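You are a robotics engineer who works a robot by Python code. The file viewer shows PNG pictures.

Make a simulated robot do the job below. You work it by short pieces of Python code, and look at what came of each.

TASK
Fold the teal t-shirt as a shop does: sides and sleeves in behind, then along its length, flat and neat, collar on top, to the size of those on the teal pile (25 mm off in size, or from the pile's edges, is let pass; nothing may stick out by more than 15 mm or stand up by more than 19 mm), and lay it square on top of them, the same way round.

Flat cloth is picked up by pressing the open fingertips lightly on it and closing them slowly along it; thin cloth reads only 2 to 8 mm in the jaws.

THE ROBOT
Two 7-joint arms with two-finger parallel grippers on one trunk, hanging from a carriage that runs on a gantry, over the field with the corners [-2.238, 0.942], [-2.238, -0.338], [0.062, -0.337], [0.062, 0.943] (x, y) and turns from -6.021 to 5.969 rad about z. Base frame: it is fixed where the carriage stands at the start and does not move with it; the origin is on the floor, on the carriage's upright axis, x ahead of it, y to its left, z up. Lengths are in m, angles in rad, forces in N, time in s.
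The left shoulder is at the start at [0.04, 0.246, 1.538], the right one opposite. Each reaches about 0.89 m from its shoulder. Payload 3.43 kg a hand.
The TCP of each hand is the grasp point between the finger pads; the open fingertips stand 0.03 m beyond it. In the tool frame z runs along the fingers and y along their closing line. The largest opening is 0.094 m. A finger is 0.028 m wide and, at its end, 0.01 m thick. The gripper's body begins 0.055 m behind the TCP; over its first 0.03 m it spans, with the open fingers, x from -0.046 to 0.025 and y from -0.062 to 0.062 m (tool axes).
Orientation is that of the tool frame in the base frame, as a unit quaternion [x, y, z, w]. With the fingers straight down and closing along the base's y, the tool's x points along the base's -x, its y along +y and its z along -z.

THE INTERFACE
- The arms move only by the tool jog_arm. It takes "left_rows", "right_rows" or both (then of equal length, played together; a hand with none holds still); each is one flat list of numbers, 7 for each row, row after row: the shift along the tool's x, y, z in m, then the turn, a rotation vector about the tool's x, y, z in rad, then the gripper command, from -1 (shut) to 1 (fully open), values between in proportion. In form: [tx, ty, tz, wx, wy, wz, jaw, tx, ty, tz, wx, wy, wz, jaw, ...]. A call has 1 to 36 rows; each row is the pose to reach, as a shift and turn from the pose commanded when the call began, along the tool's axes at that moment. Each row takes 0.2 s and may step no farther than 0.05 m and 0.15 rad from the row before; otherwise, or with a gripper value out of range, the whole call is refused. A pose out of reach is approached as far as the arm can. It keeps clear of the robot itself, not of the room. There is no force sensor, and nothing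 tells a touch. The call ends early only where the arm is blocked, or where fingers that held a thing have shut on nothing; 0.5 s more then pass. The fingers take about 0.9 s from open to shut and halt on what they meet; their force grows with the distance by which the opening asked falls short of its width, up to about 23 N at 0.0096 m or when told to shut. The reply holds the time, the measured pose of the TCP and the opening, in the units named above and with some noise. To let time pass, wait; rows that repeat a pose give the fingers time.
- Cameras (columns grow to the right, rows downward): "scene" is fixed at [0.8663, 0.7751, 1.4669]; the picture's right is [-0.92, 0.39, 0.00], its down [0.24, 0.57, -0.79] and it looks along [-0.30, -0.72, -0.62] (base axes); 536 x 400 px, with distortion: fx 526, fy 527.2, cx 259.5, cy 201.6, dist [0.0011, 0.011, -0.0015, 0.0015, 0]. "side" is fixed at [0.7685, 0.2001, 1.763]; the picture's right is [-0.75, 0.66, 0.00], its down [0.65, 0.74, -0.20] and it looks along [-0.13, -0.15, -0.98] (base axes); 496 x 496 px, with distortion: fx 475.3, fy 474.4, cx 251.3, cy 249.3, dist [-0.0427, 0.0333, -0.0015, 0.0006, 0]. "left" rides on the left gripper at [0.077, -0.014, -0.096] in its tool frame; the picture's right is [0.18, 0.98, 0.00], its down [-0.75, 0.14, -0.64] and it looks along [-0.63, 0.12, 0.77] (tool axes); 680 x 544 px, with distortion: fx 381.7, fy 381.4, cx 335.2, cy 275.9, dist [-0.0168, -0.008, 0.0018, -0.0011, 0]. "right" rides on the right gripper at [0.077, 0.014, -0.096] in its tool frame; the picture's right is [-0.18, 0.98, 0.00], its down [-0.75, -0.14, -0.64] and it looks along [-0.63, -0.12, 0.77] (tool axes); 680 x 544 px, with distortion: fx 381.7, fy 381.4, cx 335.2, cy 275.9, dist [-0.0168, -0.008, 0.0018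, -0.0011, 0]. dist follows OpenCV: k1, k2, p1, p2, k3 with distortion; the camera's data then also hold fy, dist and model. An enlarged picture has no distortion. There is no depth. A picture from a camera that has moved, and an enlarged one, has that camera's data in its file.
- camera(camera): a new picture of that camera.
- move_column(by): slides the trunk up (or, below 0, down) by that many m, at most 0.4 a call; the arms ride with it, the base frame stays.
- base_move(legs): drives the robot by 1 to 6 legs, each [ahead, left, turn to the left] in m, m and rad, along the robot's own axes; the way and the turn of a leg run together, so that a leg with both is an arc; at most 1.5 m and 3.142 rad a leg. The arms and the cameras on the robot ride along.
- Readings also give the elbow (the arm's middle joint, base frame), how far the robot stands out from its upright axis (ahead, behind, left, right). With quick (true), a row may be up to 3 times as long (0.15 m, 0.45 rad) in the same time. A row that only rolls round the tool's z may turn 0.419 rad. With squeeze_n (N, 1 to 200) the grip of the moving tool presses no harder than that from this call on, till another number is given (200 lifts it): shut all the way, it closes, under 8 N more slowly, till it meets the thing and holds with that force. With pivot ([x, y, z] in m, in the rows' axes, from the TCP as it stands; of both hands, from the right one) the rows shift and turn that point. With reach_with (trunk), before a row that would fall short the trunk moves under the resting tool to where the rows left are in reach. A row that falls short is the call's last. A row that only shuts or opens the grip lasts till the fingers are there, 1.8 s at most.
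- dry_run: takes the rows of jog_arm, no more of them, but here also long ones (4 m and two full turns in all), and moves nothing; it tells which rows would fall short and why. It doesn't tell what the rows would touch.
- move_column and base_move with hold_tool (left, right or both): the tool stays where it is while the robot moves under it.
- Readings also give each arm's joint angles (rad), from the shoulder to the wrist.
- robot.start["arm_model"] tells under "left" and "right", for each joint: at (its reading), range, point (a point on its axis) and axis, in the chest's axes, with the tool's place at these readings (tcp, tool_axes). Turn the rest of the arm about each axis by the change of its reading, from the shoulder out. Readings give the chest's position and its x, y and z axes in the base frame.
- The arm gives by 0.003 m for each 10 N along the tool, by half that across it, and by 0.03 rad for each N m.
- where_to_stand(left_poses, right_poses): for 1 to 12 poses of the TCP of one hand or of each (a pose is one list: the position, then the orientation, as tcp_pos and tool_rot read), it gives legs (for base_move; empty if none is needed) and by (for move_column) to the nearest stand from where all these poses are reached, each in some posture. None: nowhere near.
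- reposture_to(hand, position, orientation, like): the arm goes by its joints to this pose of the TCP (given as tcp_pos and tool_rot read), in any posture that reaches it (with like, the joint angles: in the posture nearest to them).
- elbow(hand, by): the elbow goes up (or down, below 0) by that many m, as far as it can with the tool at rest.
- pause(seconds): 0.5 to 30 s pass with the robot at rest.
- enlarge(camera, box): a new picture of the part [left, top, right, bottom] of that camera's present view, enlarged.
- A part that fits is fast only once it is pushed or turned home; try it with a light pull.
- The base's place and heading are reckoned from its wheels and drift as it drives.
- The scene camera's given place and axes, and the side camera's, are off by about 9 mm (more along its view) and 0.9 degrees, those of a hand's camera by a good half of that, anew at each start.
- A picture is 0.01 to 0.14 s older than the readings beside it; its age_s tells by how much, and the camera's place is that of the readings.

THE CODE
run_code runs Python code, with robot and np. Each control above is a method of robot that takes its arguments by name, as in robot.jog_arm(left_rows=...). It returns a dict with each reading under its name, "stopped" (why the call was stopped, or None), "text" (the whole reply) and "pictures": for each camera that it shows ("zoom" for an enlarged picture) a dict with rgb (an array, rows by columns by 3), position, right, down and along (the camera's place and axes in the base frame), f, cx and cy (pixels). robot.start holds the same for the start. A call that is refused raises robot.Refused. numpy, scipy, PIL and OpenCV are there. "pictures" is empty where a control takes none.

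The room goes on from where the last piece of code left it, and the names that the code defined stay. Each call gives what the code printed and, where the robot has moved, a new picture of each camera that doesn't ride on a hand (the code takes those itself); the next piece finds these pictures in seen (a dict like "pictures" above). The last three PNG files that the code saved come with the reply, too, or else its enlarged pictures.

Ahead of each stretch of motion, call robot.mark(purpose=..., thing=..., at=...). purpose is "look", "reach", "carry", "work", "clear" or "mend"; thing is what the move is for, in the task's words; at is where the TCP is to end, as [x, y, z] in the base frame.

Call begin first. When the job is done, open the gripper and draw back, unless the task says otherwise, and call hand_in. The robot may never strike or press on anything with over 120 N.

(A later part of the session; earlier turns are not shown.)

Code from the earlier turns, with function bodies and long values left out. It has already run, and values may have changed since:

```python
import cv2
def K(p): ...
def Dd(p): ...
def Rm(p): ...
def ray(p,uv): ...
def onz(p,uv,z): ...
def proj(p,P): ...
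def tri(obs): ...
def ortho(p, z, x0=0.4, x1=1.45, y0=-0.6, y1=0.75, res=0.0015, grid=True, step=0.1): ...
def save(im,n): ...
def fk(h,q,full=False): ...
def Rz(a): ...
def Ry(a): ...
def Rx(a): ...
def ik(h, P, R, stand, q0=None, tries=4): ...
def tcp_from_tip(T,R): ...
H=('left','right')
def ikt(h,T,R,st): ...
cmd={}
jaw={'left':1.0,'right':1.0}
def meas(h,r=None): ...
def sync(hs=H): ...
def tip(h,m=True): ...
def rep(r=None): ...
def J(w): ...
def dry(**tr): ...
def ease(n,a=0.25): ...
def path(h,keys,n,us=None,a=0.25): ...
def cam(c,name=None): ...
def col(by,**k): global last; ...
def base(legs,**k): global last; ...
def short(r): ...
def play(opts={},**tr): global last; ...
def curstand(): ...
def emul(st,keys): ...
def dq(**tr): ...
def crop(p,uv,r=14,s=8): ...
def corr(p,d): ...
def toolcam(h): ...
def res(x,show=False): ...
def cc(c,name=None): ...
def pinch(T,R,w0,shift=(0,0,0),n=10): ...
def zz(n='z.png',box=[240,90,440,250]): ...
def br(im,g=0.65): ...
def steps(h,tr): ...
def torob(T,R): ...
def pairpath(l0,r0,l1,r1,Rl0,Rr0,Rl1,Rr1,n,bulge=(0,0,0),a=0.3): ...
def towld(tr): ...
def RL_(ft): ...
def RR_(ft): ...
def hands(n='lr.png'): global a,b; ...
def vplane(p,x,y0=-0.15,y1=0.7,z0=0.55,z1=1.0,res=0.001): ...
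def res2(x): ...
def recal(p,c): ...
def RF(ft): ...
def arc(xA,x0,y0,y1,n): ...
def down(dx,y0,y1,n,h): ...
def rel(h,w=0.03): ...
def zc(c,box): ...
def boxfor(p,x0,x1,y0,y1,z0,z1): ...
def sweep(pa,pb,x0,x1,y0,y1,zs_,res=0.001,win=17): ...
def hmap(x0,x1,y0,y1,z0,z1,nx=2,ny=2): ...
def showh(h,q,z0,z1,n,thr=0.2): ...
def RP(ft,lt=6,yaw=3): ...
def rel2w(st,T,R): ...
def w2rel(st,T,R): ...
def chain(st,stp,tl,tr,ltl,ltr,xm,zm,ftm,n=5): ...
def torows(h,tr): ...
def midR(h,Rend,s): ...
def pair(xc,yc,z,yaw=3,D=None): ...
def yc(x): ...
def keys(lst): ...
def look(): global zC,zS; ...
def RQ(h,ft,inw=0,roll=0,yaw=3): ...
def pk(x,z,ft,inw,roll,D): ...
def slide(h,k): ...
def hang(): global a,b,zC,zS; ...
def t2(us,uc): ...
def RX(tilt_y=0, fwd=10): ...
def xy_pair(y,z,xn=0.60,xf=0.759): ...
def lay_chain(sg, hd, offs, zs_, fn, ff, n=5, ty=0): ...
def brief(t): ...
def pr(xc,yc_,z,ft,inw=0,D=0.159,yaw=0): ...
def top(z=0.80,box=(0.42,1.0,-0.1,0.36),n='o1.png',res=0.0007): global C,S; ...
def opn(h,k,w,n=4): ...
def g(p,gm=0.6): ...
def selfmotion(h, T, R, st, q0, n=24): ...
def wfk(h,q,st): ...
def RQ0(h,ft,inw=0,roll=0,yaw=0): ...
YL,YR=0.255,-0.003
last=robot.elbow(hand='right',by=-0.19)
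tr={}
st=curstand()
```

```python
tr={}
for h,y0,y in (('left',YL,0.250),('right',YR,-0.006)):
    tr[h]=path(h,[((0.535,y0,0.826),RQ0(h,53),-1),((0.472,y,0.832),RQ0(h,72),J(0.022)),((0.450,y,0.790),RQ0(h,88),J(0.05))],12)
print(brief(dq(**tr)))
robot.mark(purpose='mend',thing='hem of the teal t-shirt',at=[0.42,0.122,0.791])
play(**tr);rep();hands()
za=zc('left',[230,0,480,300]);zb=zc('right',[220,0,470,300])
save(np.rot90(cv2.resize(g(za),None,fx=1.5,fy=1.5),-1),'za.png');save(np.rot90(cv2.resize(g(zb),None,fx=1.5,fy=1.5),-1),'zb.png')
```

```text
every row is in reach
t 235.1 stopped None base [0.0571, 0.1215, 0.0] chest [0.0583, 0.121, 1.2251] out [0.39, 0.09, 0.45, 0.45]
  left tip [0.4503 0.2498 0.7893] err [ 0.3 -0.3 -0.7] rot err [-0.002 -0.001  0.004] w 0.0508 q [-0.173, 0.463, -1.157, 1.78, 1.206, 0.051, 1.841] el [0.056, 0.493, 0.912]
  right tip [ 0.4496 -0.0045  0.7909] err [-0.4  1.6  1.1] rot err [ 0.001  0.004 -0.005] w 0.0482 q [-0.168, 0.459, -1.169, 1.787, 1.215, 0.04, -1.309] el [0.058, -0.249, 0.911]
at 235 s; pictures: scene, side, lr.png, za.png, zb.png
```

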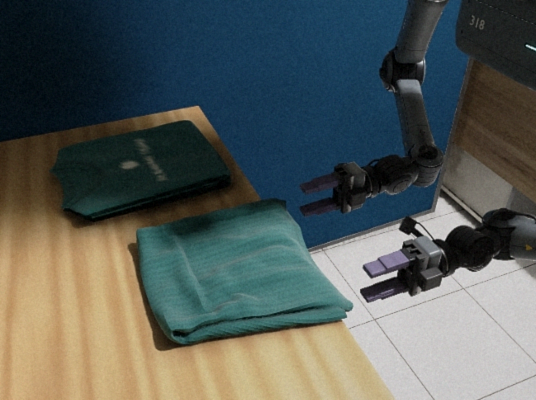

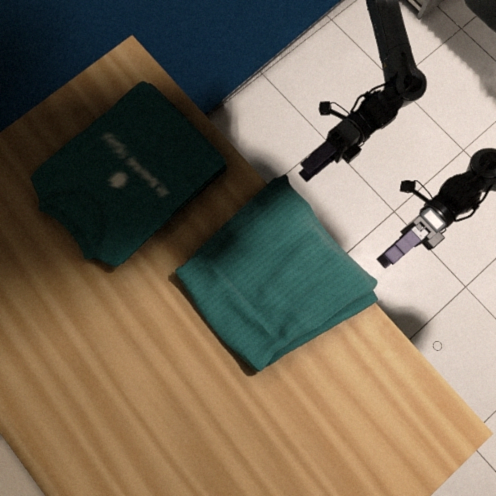

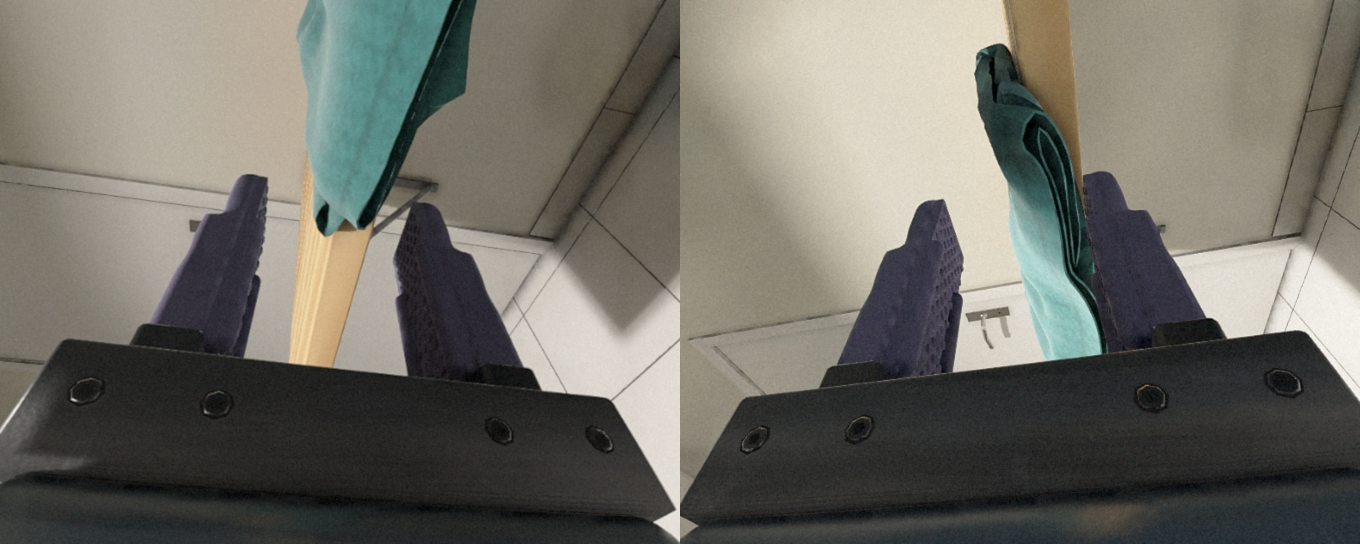

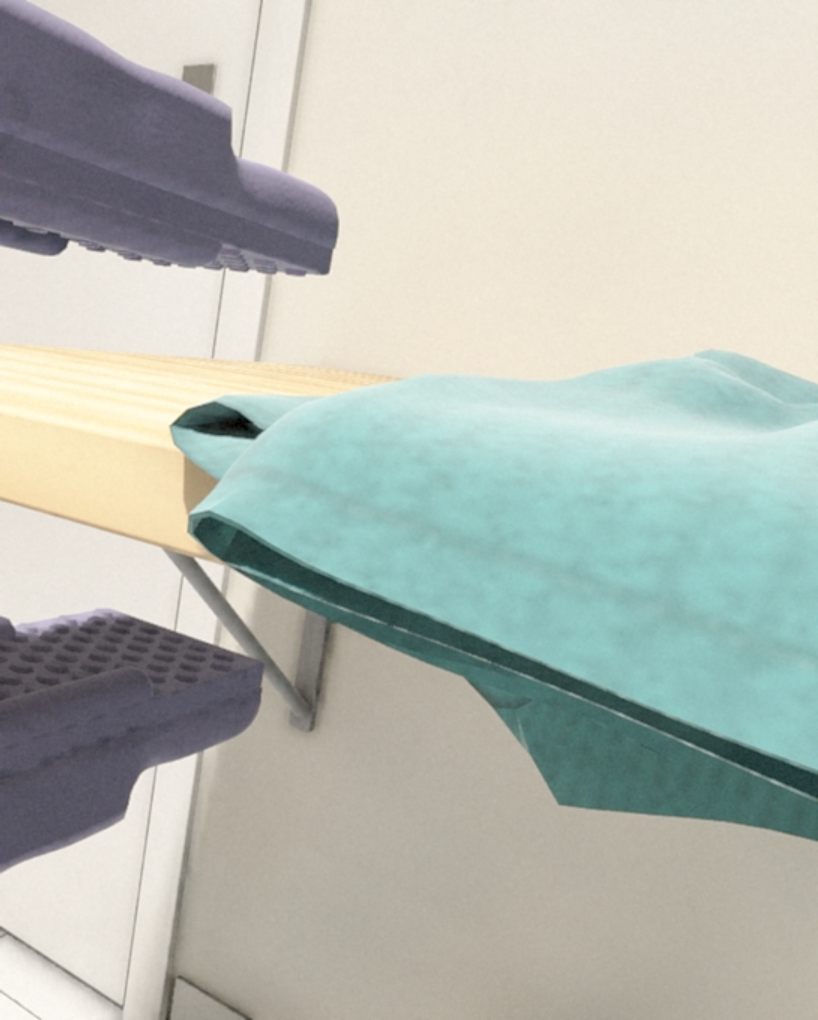

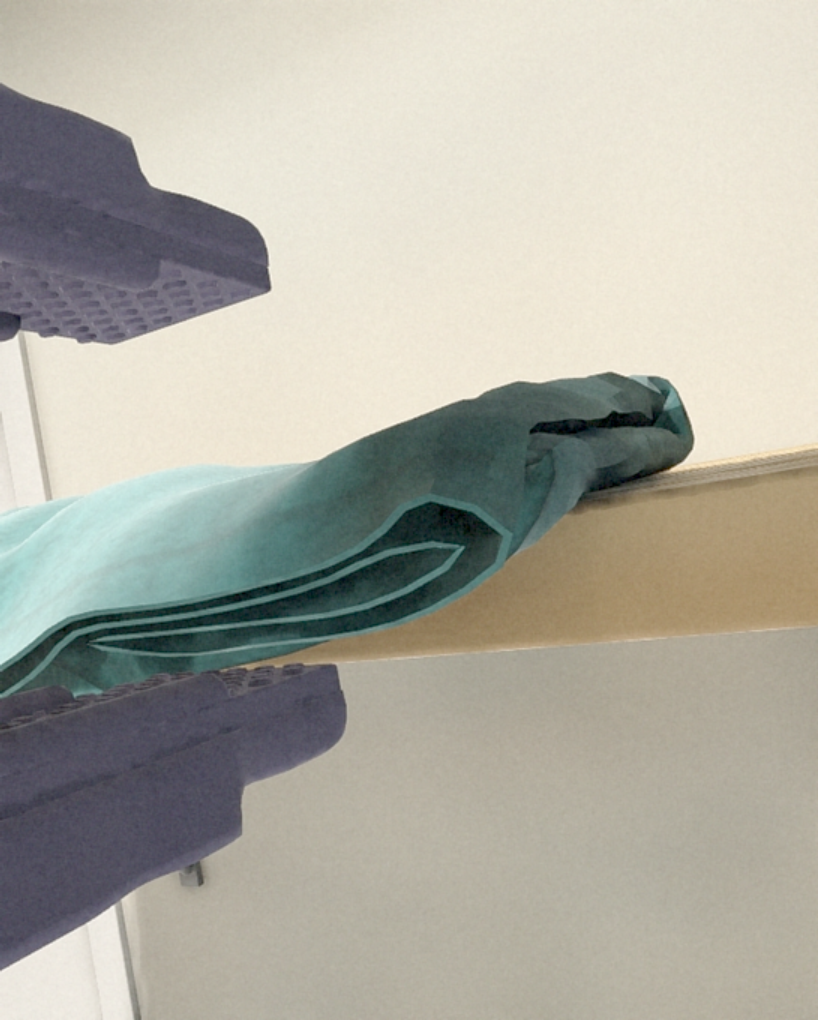

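```python
S=cc('side');C=cc('scene')
zS=zc('side',boxfor(S,0.46,0.56,-0.07,0.32,0.75,0.80));save(br(ortho(zS,0.778,0.44,0.58,-0.08,0.33,0.0004,step=0.02),0.5),'o1.png')
zC=zc('scene',boxfor(C,0.46,0.56,0.15,0.32,0.75,0.80));save(br(cv2.resize(zC['rgb'],None,fx=1.5,fy=1.5),0.5),'c.png')
def un(x,y): return [y/1.5,(817-x)/1.5]
def onx(p,uv,ax,val):
    d=ray(p,[uv])[0];o=np.array(p['position']);return o+d*((val-o[ax])/d[ax])
for nm,p,pt in [('L hem corner',za,(190,520)),('L shoulder',za,(172,428)),('L edge where collar shows',za,(465,675)),('L collar tip',za,(560,803)),('L hem edge right',za,(817,790)),('R hem corner',zb,(510,545)),('R loop top',zb,(430,497)),('R bottom',zb,(350,640)),('R inner seam',zb,(90,642)),('R shoulder',zb,(575,505))]:
    print(nm,[onx(p,un(*pt),0,x).round(3) for x in (0.485,0.495,0.505,0.515)])
```

```text
L hem corner [array([0.485, 0.274, 0.772]), array([0.495, 0.28 , 0.769]), array([0.505, 0.287, 0.767]), array([0.515, 0.293, 0.765])]
L shoulder [array([0.485, 0.281, 0.788]), array([0.495, 0.287, 0.787]), array([0.505, 0.294, 0.785]), array([0.515, 0.301, 0.784])]
L edge where collar shows [array([0.485, 0.221, 0.759]), array([0.495, 0.224, 0.756]), array([0.505, 0.227, 0.753]), array([0.515, 0.23 , 0.75 ])]
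L collar tip [array([0.485, 0.205, 0.745]), array([0.495, 0.207, 0.741]), array([0.505, 0.209, 0.737]), array([0.515, 0.211, 0.733])]
L hem edge right [array([0.485, 0.177, 0.759]), array([0.495, 0.177, 0.756]), array([0.505, 0.177, 0.752]), array([0.515, 0.177, 0.749])]
R hem corner [array([ 0.485, -0.031,  0.776]), array([ 0.495, -0.028,  0.775]), array([ 0.505, -0.025,  0.775]), array([ 0.515, -0.023,  0.775])]
R loop top [array([ 0.485, -0.021,  0.785]), array([ 0.495, -0.017,  0.785]), array([ 0.505, -0.014,  0.785]), array([ 0.515, -0.01 ,  0.785])]
R bottom [array([ 0.485, -0.003,  0.764]), array([0.495, 0.001, 0.763]), array([0.505, 0.006, 0.762]), array([0.515, 0.011, 0.761])]
R inner seam [array([0.485, 0.051, 0.768]), array([0.495, 0.059, 0.768]), array([0.505, 0.067, 0.767]), array([0.515, 0.075, 0.766])]
R shoulder [array([ 0.485, -0.041,  0.78 ]), array([ 0.495, -0.039,  0.78 ]), array([ 0.505, -0.037,  0.78 ]), array([ 0.515, -0.034,  0.78 ])]
at 235 s; pictures: o1.png, c.png
```

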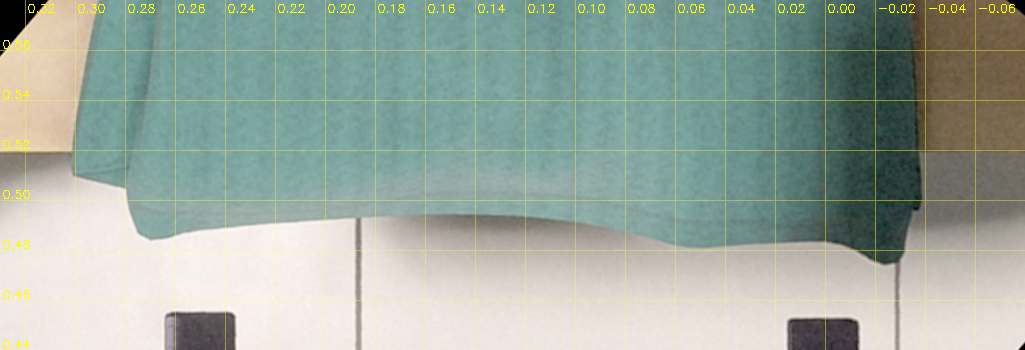

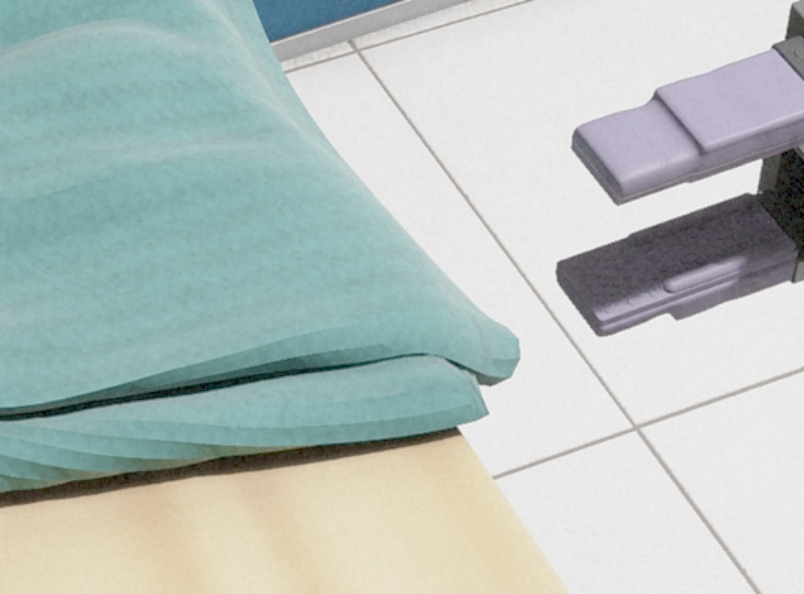

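```python
tr={}
for h,x,y in (('left',0.5015,0.263),('right',0.494,-0.017)):
    R=RQ0(h,88);j=J(0.05)
    tr[h]=path(h,[((x-0.025,y,0.776),R,j),((x-0.002,y,0.778),R,j),((x,y,0.79),R,j),((x+0.002,y,0.820),R,j)],11,us=[0.3,0.52,0.68,1])
print(brief(dq(**tr)))
robot.mark(purpose='mend',thing='hem of the teal t-shirt',at=[0.47,0.122,0.821])
play(**tr);rep();hands()
def zr(bl=[230,0,480,300],br_=[220,0,470,300]):
    global za,zb
    za=zc('left',bl);zb=zc('right',br_)
    save(np.hstack([np.rot90(g(za),-1),np.rot90(g(zb),-1)]),'z.png')
zr([260,60,500,320],[240,60,480,320])
zC=zc('scene',boxfor(C,0.46,0.56,0.15,0.32,0.76,0.83));save(br(zC['rgb'],0.5),'c.png')
```

```text
every row is in reach
t 237.6 stopped None base [0.0571, 0.1215, 0.0] chest [0.0584, 0.1209, 1.2249] out [0.45, 0.09, 0.46, 0.46]
  left tip [0.5039 0.2624 0.8195] err [ 0.4 -0.7 -0.5] rot err [-0.002 -0.001  0.004] w 0.0511 q [-0.089, 0.497, -1.096, 1.845, 1.127, -0.072, 1.824] el [0.085, 0.505, 0.914]
  right tip [ 0.4958 -0.0159  0.8207] err [-0.2  1.3  0.9] rot err [ 0.002  0.005 -0.006] w 0.0482 q [-0.101, 0.492, -1.108, 1.861, 1.145, -0.07, -1.339] el [0.081, -0.261, 0.913]
at 239 s; pictures: scene, side, lr.png, z.png, c.png
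```

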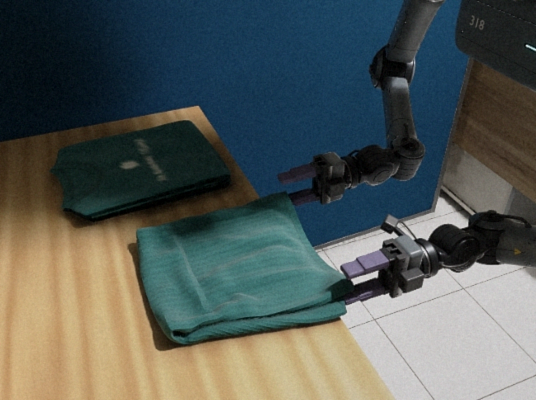

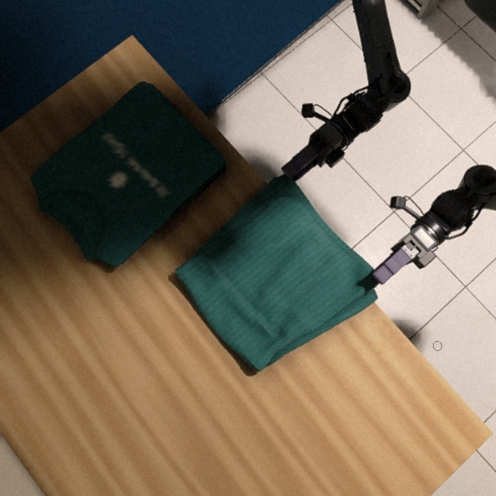

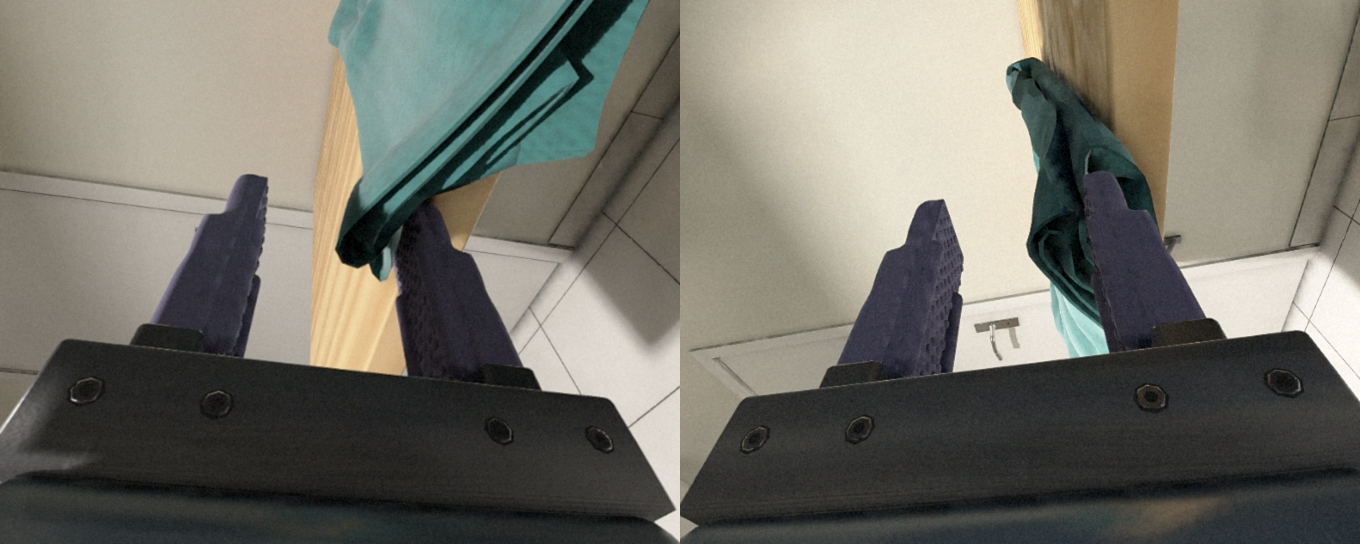

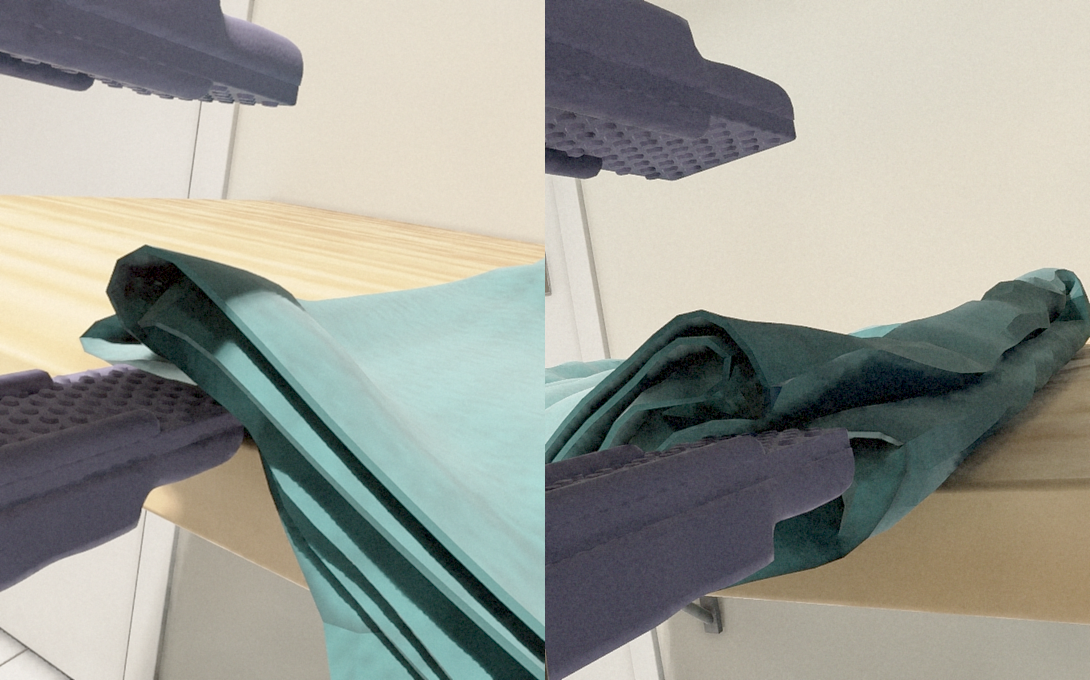

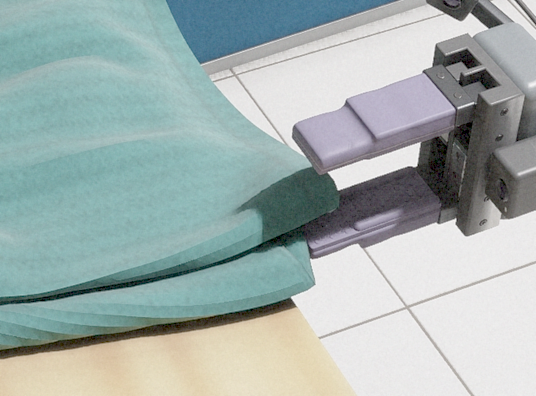

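```python
tr={h:path(h,[(tip(h,False)+[-0.0005,0,0.020],cmd[h][1],jaw[h])],4) for h in H}
play(**tr);rep();hands()
zr([260,60,520,320],[240,60,500,320])
zC=zc('scene',boxfor(C,0.46,0.56,0.15,0.32,0.76,0.85));save(br(zC['rgb'],0.5),'c.png')
```

```text
t 242.8 stopped None base [0.0571, 0.1215, 0.0] chest [0.0584, 0.121, 1.2249] out [0.45, 0.09, 0.46, 0.46]
  left tip [0.5037 0.2622 0.8394] err [ 0.7 -0.9 -0.6] rot err [-0.002 -0.001  0.004] w 0.0511 q [-0.093, 0.513, -1.091, 1.916, 1.131, -0.101, 1.775] el [0.084, 0.509, 0.916]
  right tip [ 0.4957 -0.0155  0.8407] err [0.2 1.6 0.9] rot err [ 0.003  0.006 -0.005] w 0.0482 q [-0.103, 0.508, -1.105, 1.932, 1.148, -0.098, -1.388] el [0.081, -0.266, 0.915]
at 245 s; pictures: scene, side, lr.png, z.png, c.png
```

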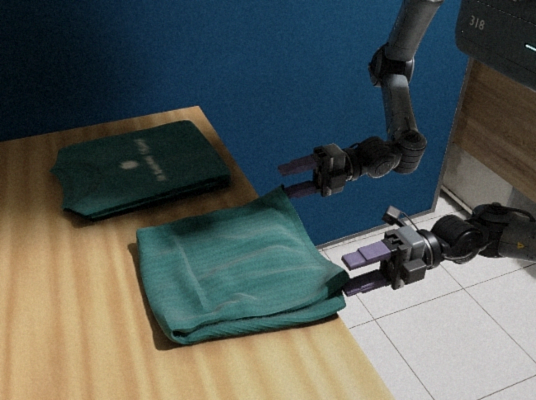

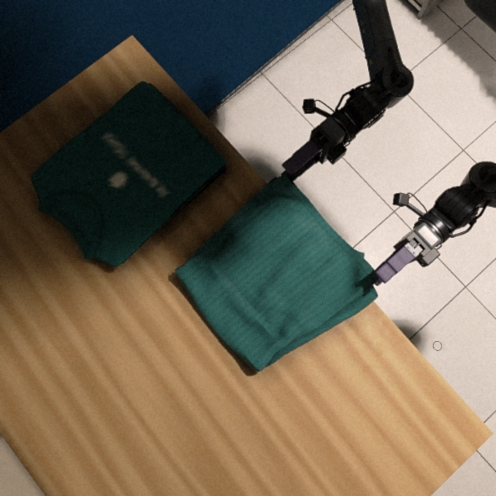

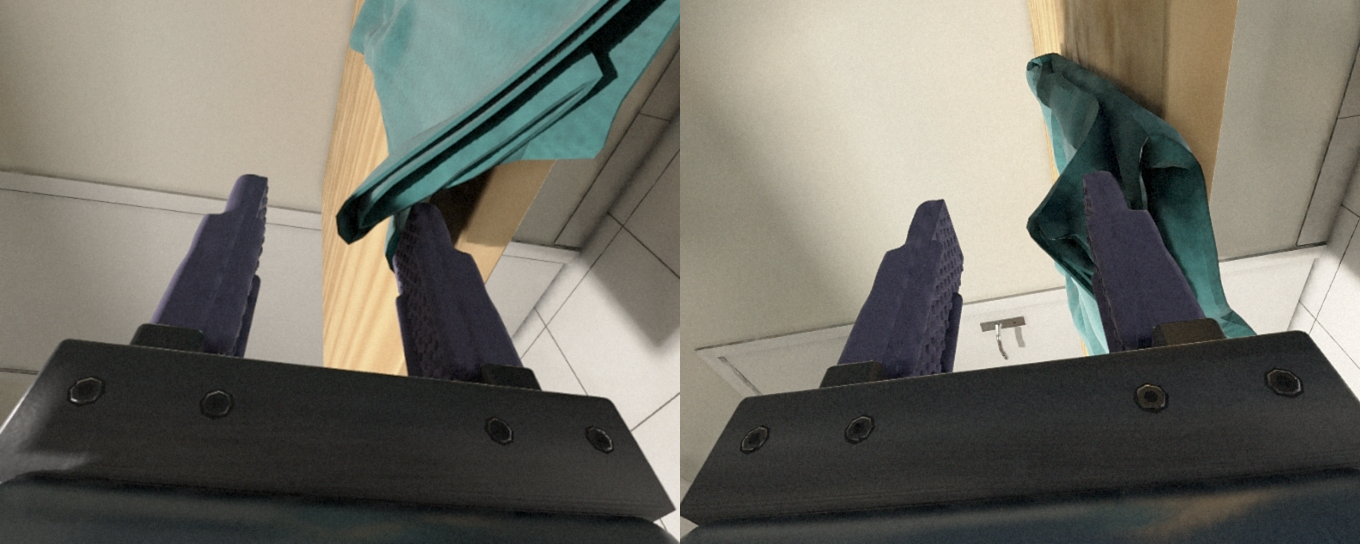

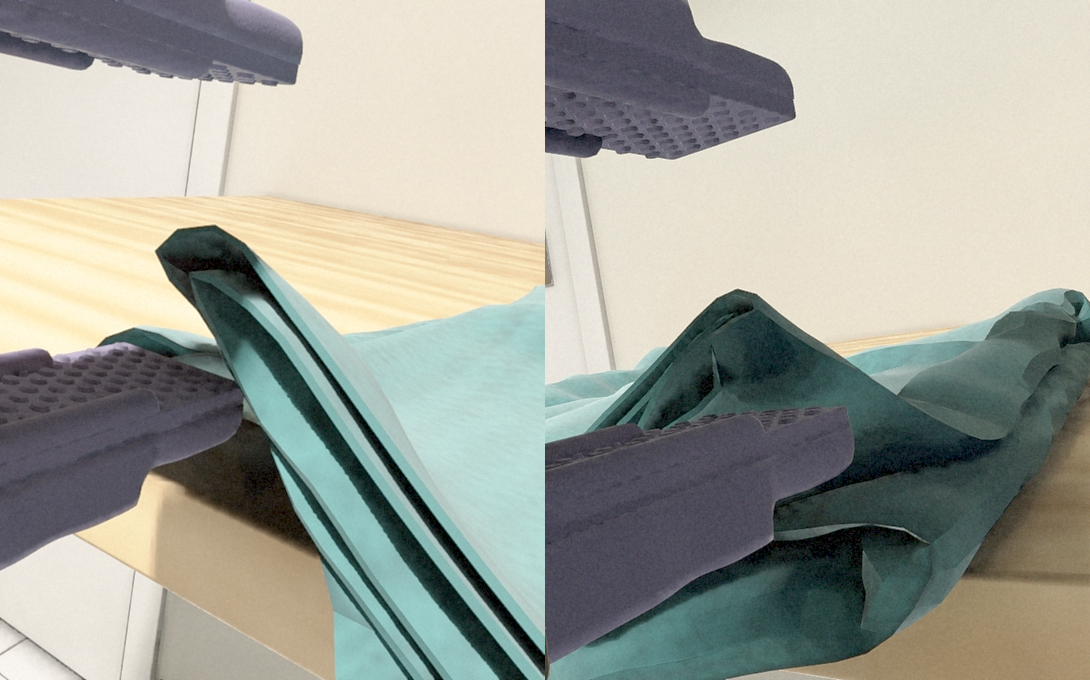

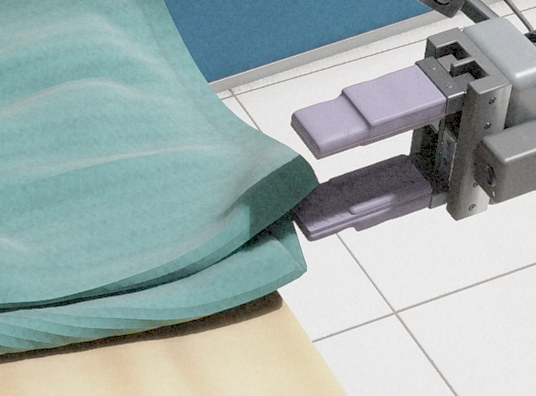

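```python
za=zc('left',[330,150,480,290]);save(np.rot90(cv2.resize(g(za,0.45),None,fx=1.5,fy=1.5),-1),'za.png')
zC=zc('scene',boxfor(C,0.49,0.53,0.24,0.30,0.79,0.84));save(br(cv2.resize(zC['rgb'],None,fx=1.6,fy=1.6),0.45),'c.png')
zS=zc('side',boxfor(S,0.46,0.56,-0.07,0.32,0.78,0.82));save(br(ortho(zS,0.815,0.44,0.58,-0.08,0.33,0.0004,step=0.02),0.5),'o1.png')
```

```text
at 248 s; pictures: za.png, c.png, o1.png
```

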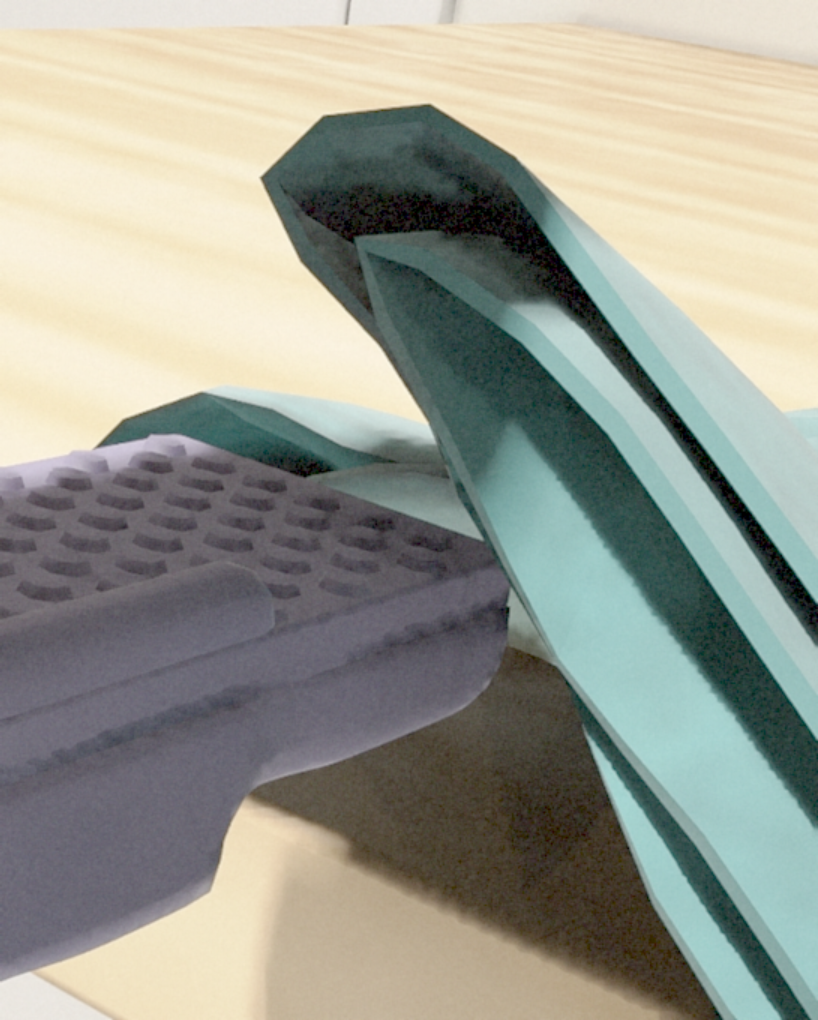

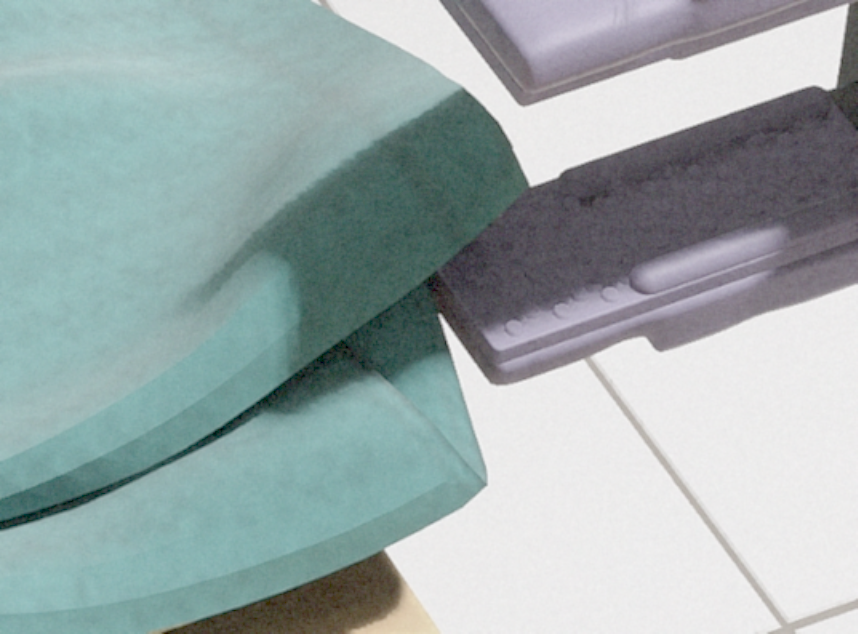

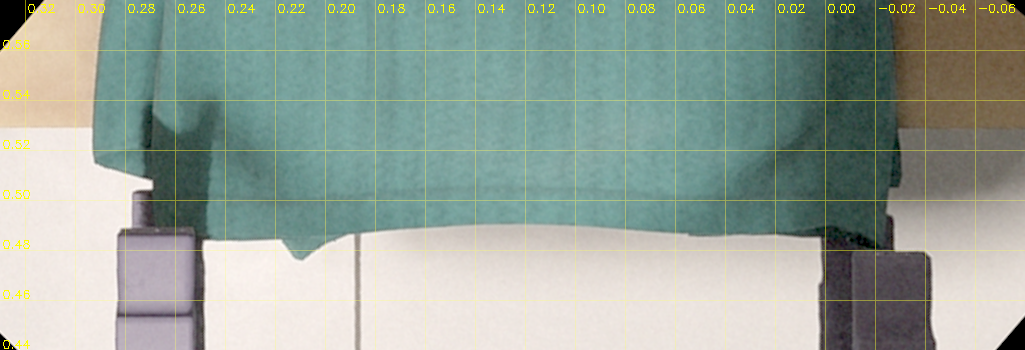

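```python
tr={}
for h,dx in (('left',0.001),('right',0.005)):
    T=tip(h,False);R=cmd[h][1]
    rows=[]
    ws=[0.04,0.03,0.02,0.012,0.006,0,0,0];zs=[0.838,0.833,0.827,0.821,0.816,0.813,0.812,0.812]
    for i,(w,z) in enumerate(zip(ws,zs)): rows.append((np.array([T[0]+dx*min(1,(i+1)/5),T[1],z]),R,J(w)))
    tr[h]=rows
play(**tr);rep();hands();zr([240,100,460,300],[220,100,440,300])
```

```text
t 251.8 stopped None base [0.0571, 0.1215, 0.0] chest [0.0585, 0.121, 1.2251] out [0.45, 0.09, 0.46, 0.45]
  left tip [0.505  0.2624 0.8116] err [ 1.  -0.7 -0.4] rot err [ 0.    -0.003  0.004] w 0.0025 q [-0.082, 0.49, -1.103, 1.81, 1.131, -0.061, 1.845] el [0.087, 0.502, 0.913]
  right tip [ 0.5008 -0.0154  0.8132] err [0.3 1.7 1.3] rot err [ 0.001  0.002 -0.003] w 0.0022 q [-0.096, 0.48, -1.098, 1.824, 1.129, -0.058, -1.316] el [0.083, -0.257, 0.912]
at 253 s; pictures: scene, side, lr.png, z.png
```

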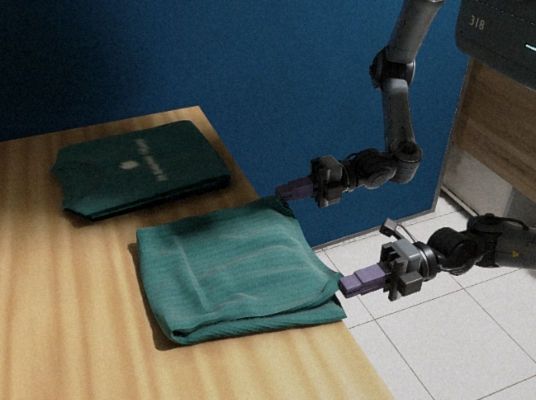

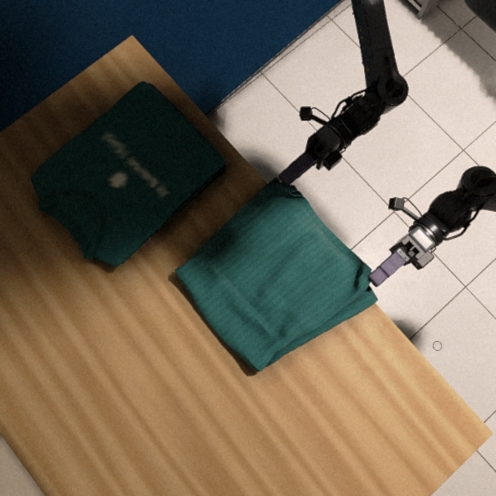

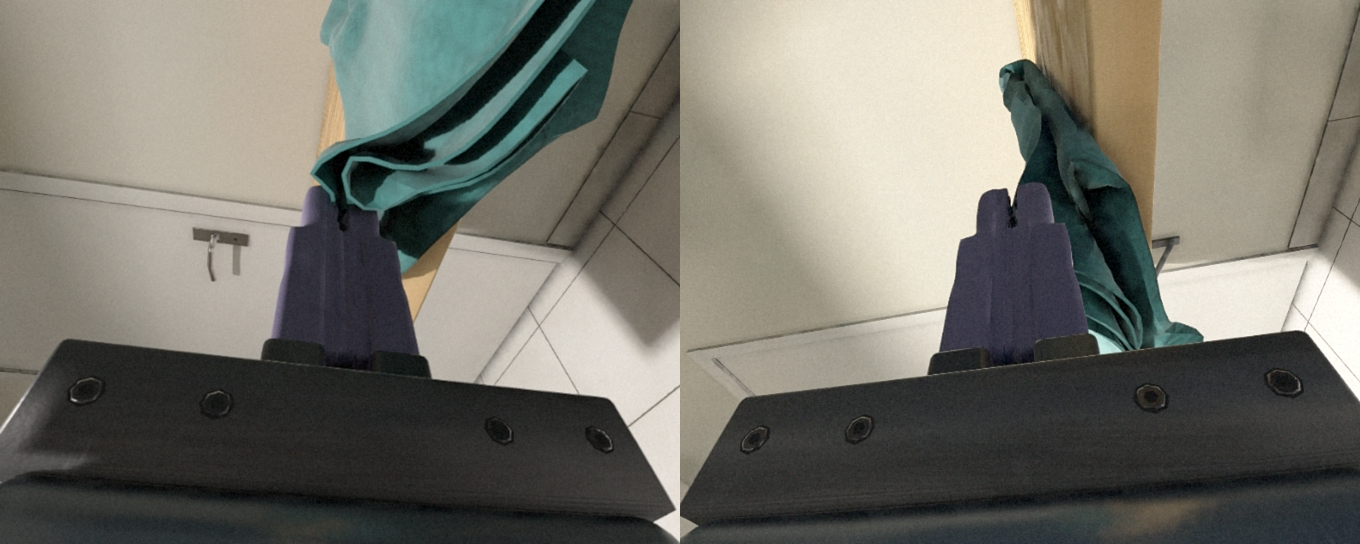

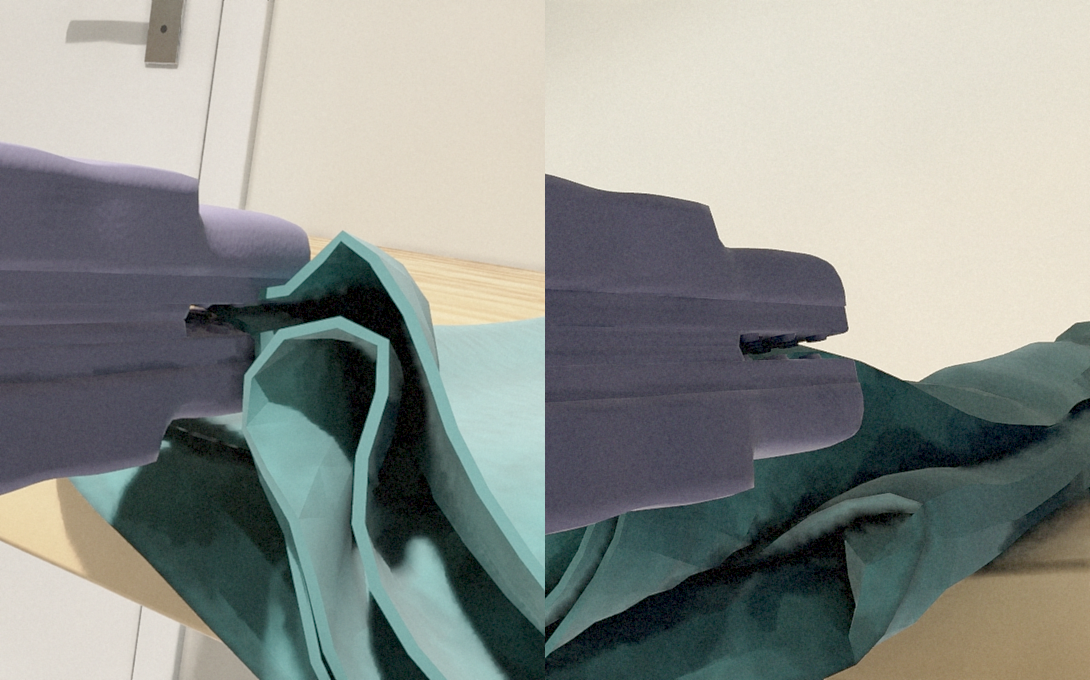

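```python
tr={}
for h,sg in (('left',1),('right',-1)):
    T=tip(h,False);R=RQ0(h,90)
    tr[h]=path(h,[(T+[-0.016,sg*0.007,0.004],RQ0(h,89),-1),(np.array([T[0]-0.034,T[1]+sg*0.013,0.794]),R,-1)],7)
print(brief(dq(**tr)))
robot.mark(purpose='mend',thing='hem of the teal t-shirt',at=[0.44,0.122,0.794])
play(**tr);rep();hands();zr([240,20,500,300],[220,20,480,300])
zS=zc('side',boxfor(S,0.44,0.85,-0.07,0.32,0.78,0.82));save(br(ortho(zS,0.795,0.42,0.85,-0.08,0.33,0.0006,step=0.02),0.5),'o1.png')
```

```text
every row is in reach
t 257.1 stopped None base [0.0571, 0.1215, 0.0] chest [0.0584, 0.1209, 1.2248] out [0.41, 0.09, 0.46, 0.46]
  left tip [0.4709 0.2756 0.7934] err [ 0.9 -0.5 -0.7] rot err [ 0.001 -0.003  0.003] w 0.0025 q [-0.154, 0.51, -1.115, 1.77, 1.175, 0.059, 1.897] el [0.065, 0.508, 0.917]
  right tip [ 0.4667 -0.0287  0.7955] err [0.2 1.4 1.5] rot err [ 0.004 -0.    -0.004] w 0.0022 q [-0.152, 0.506, -1.133, 1.78, 1.19, 0.054, -1.251] el [0.065, -0.265, 0.916]
at 257 s; pictures: scene, side, lr.png, z.png, o1.png
```

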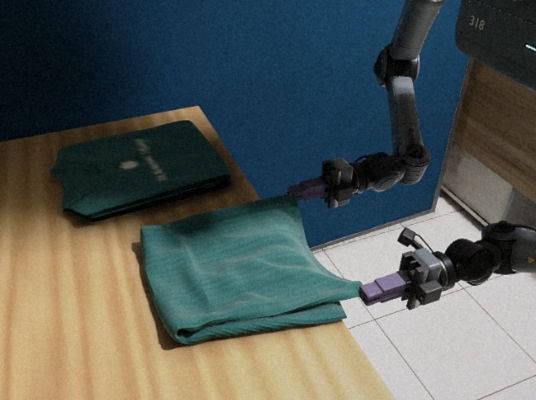

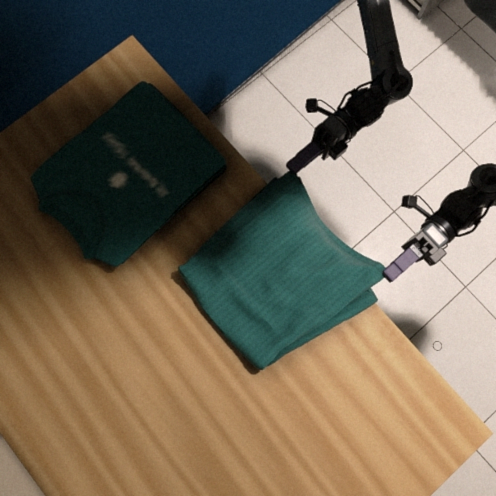

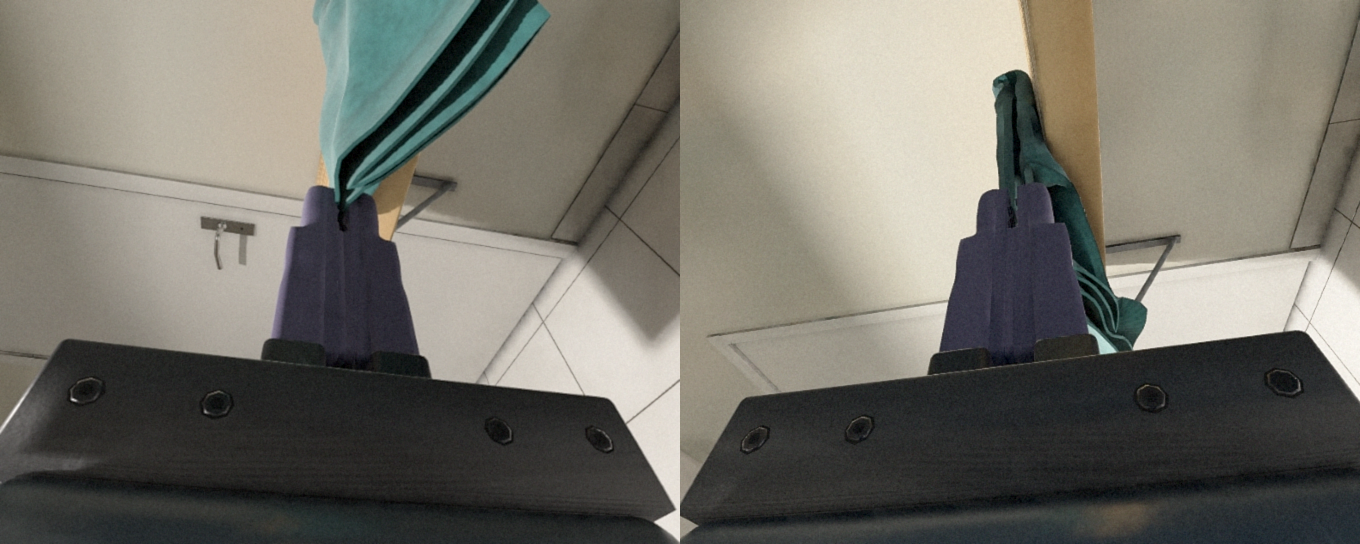

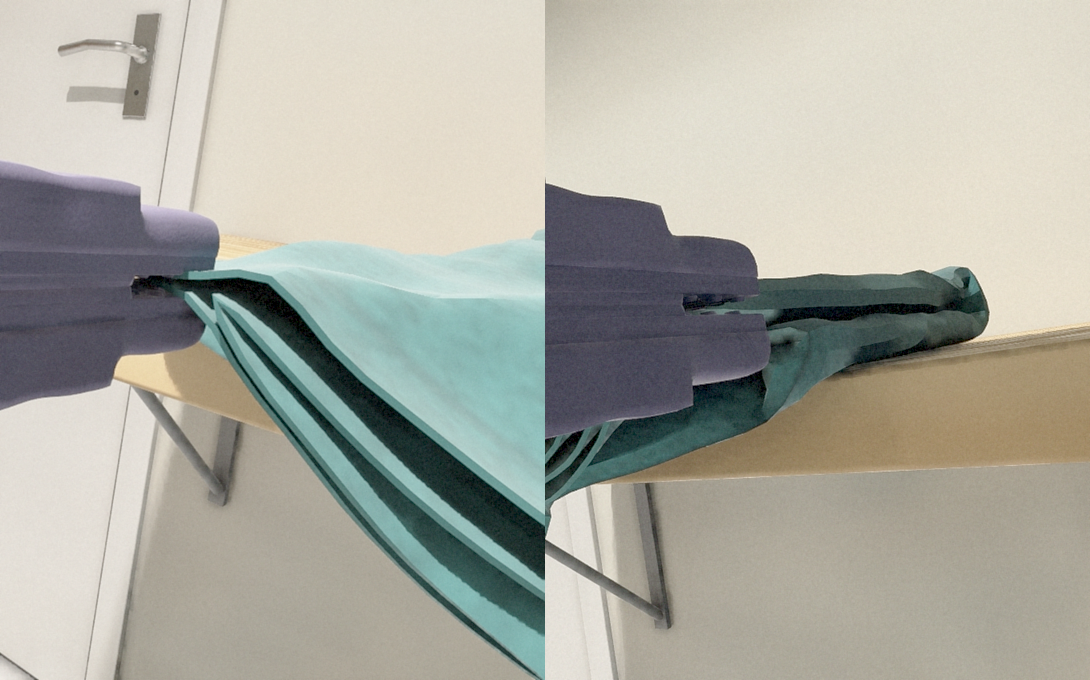

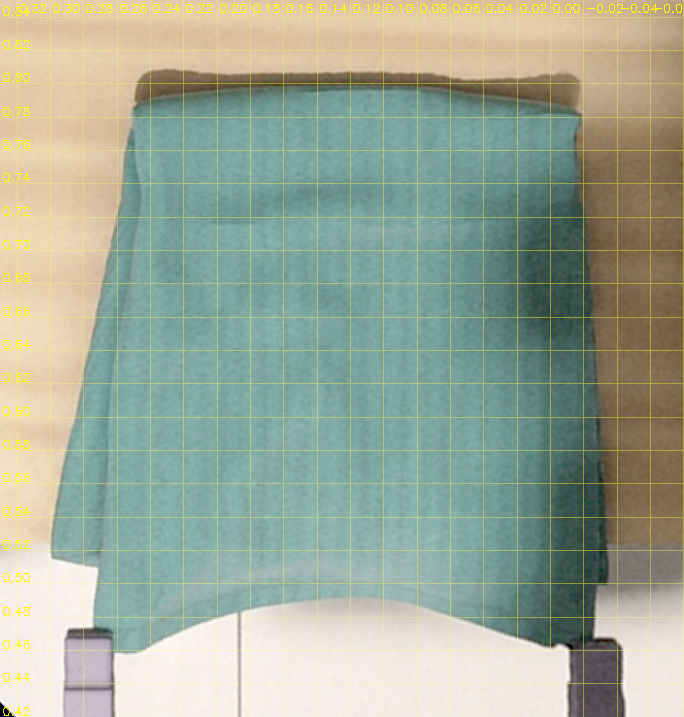

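```python
tr={}
for h,sg,y in (('left',1,0.243),('right',-1,0.004)):
    T=tip(h,False);R=RQ0(h,105)
    k1=(T+[0.007,-sg*0.003,-0.028],R,-1)
    rows=path(h,[k1],5)
    c0=cmd[h];j0=jaw[h];cmd[h]=(tcp_from_tip(k1[0],R),R)
    rows+=[(k1[0],R,J(0.03)),(k1[0]+[0,0,-0.002],R,J(0.05))]
    jaw[h]=J(0.05)
    rows+=path(h,[(k1[0]+[-0.016,-sg*0.008,-0.010],RQ0(h,108),J(0.07)),(np.array([0.448,y,0.750]),RQ0(h,110),J(0.07))],6)
    cmd[h]=c0;jaw[h]=j0;tr[h]=rows
print(brief(dq(**tr)))
```

```text
every row is in reach
at 257 s; pictures: scene, side
```

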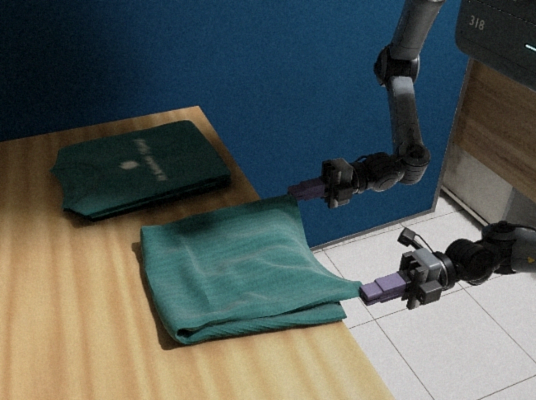

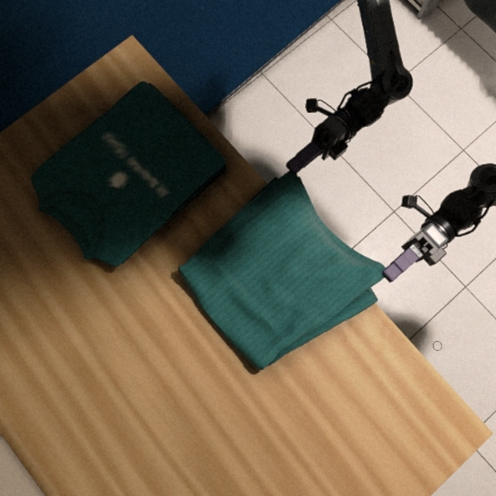

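```python
robot.mark(purpose='mend',thing='hem of the teal t-shirt',at=[0.42,0.122,0.74])
play(**tr);rep();hands();zr([230,0,500,300],[210,0,480,300])
zS=zc('side',boxfor(S,0.44,0.56,-0.07,0.32,0.74,0.80));save(br(ortho(zS,0.76,0.43,0.57,-0.08,0.33,0.0004,step=0.02),0.5),'o1.png')
```

```text
t 260.9 stopped None base [0.0571, 0.1215, 0.0] chest [0.0584, 0.1209, 1.2252] out [0.41, 0.09, 0.34, 0.34]
  left tip [0.4492 0.243  0.749 ] err [ 1.2  0.  -1. ] rot err [ 0.004 -0.003  0.001] w 0.0698 q [-0.202, 0.112, -0.86, 1.147, 1.218, 0.757, 2.168] el [0.05, 0.381, 0.889]
  right tip [0.4482 0.0057 0.7513] err [0.2 1.9 1.4] rot err [ 0.003  0.003 -0.008] w 0.0698 q [-0.202, 0.103, -0.874, 1.155, 1.227, 0.74, -0.984] el [0.05, -0.136, 0.889]
at 261 s; pictures: scene, side, lr.png, z.png, o1.png
```

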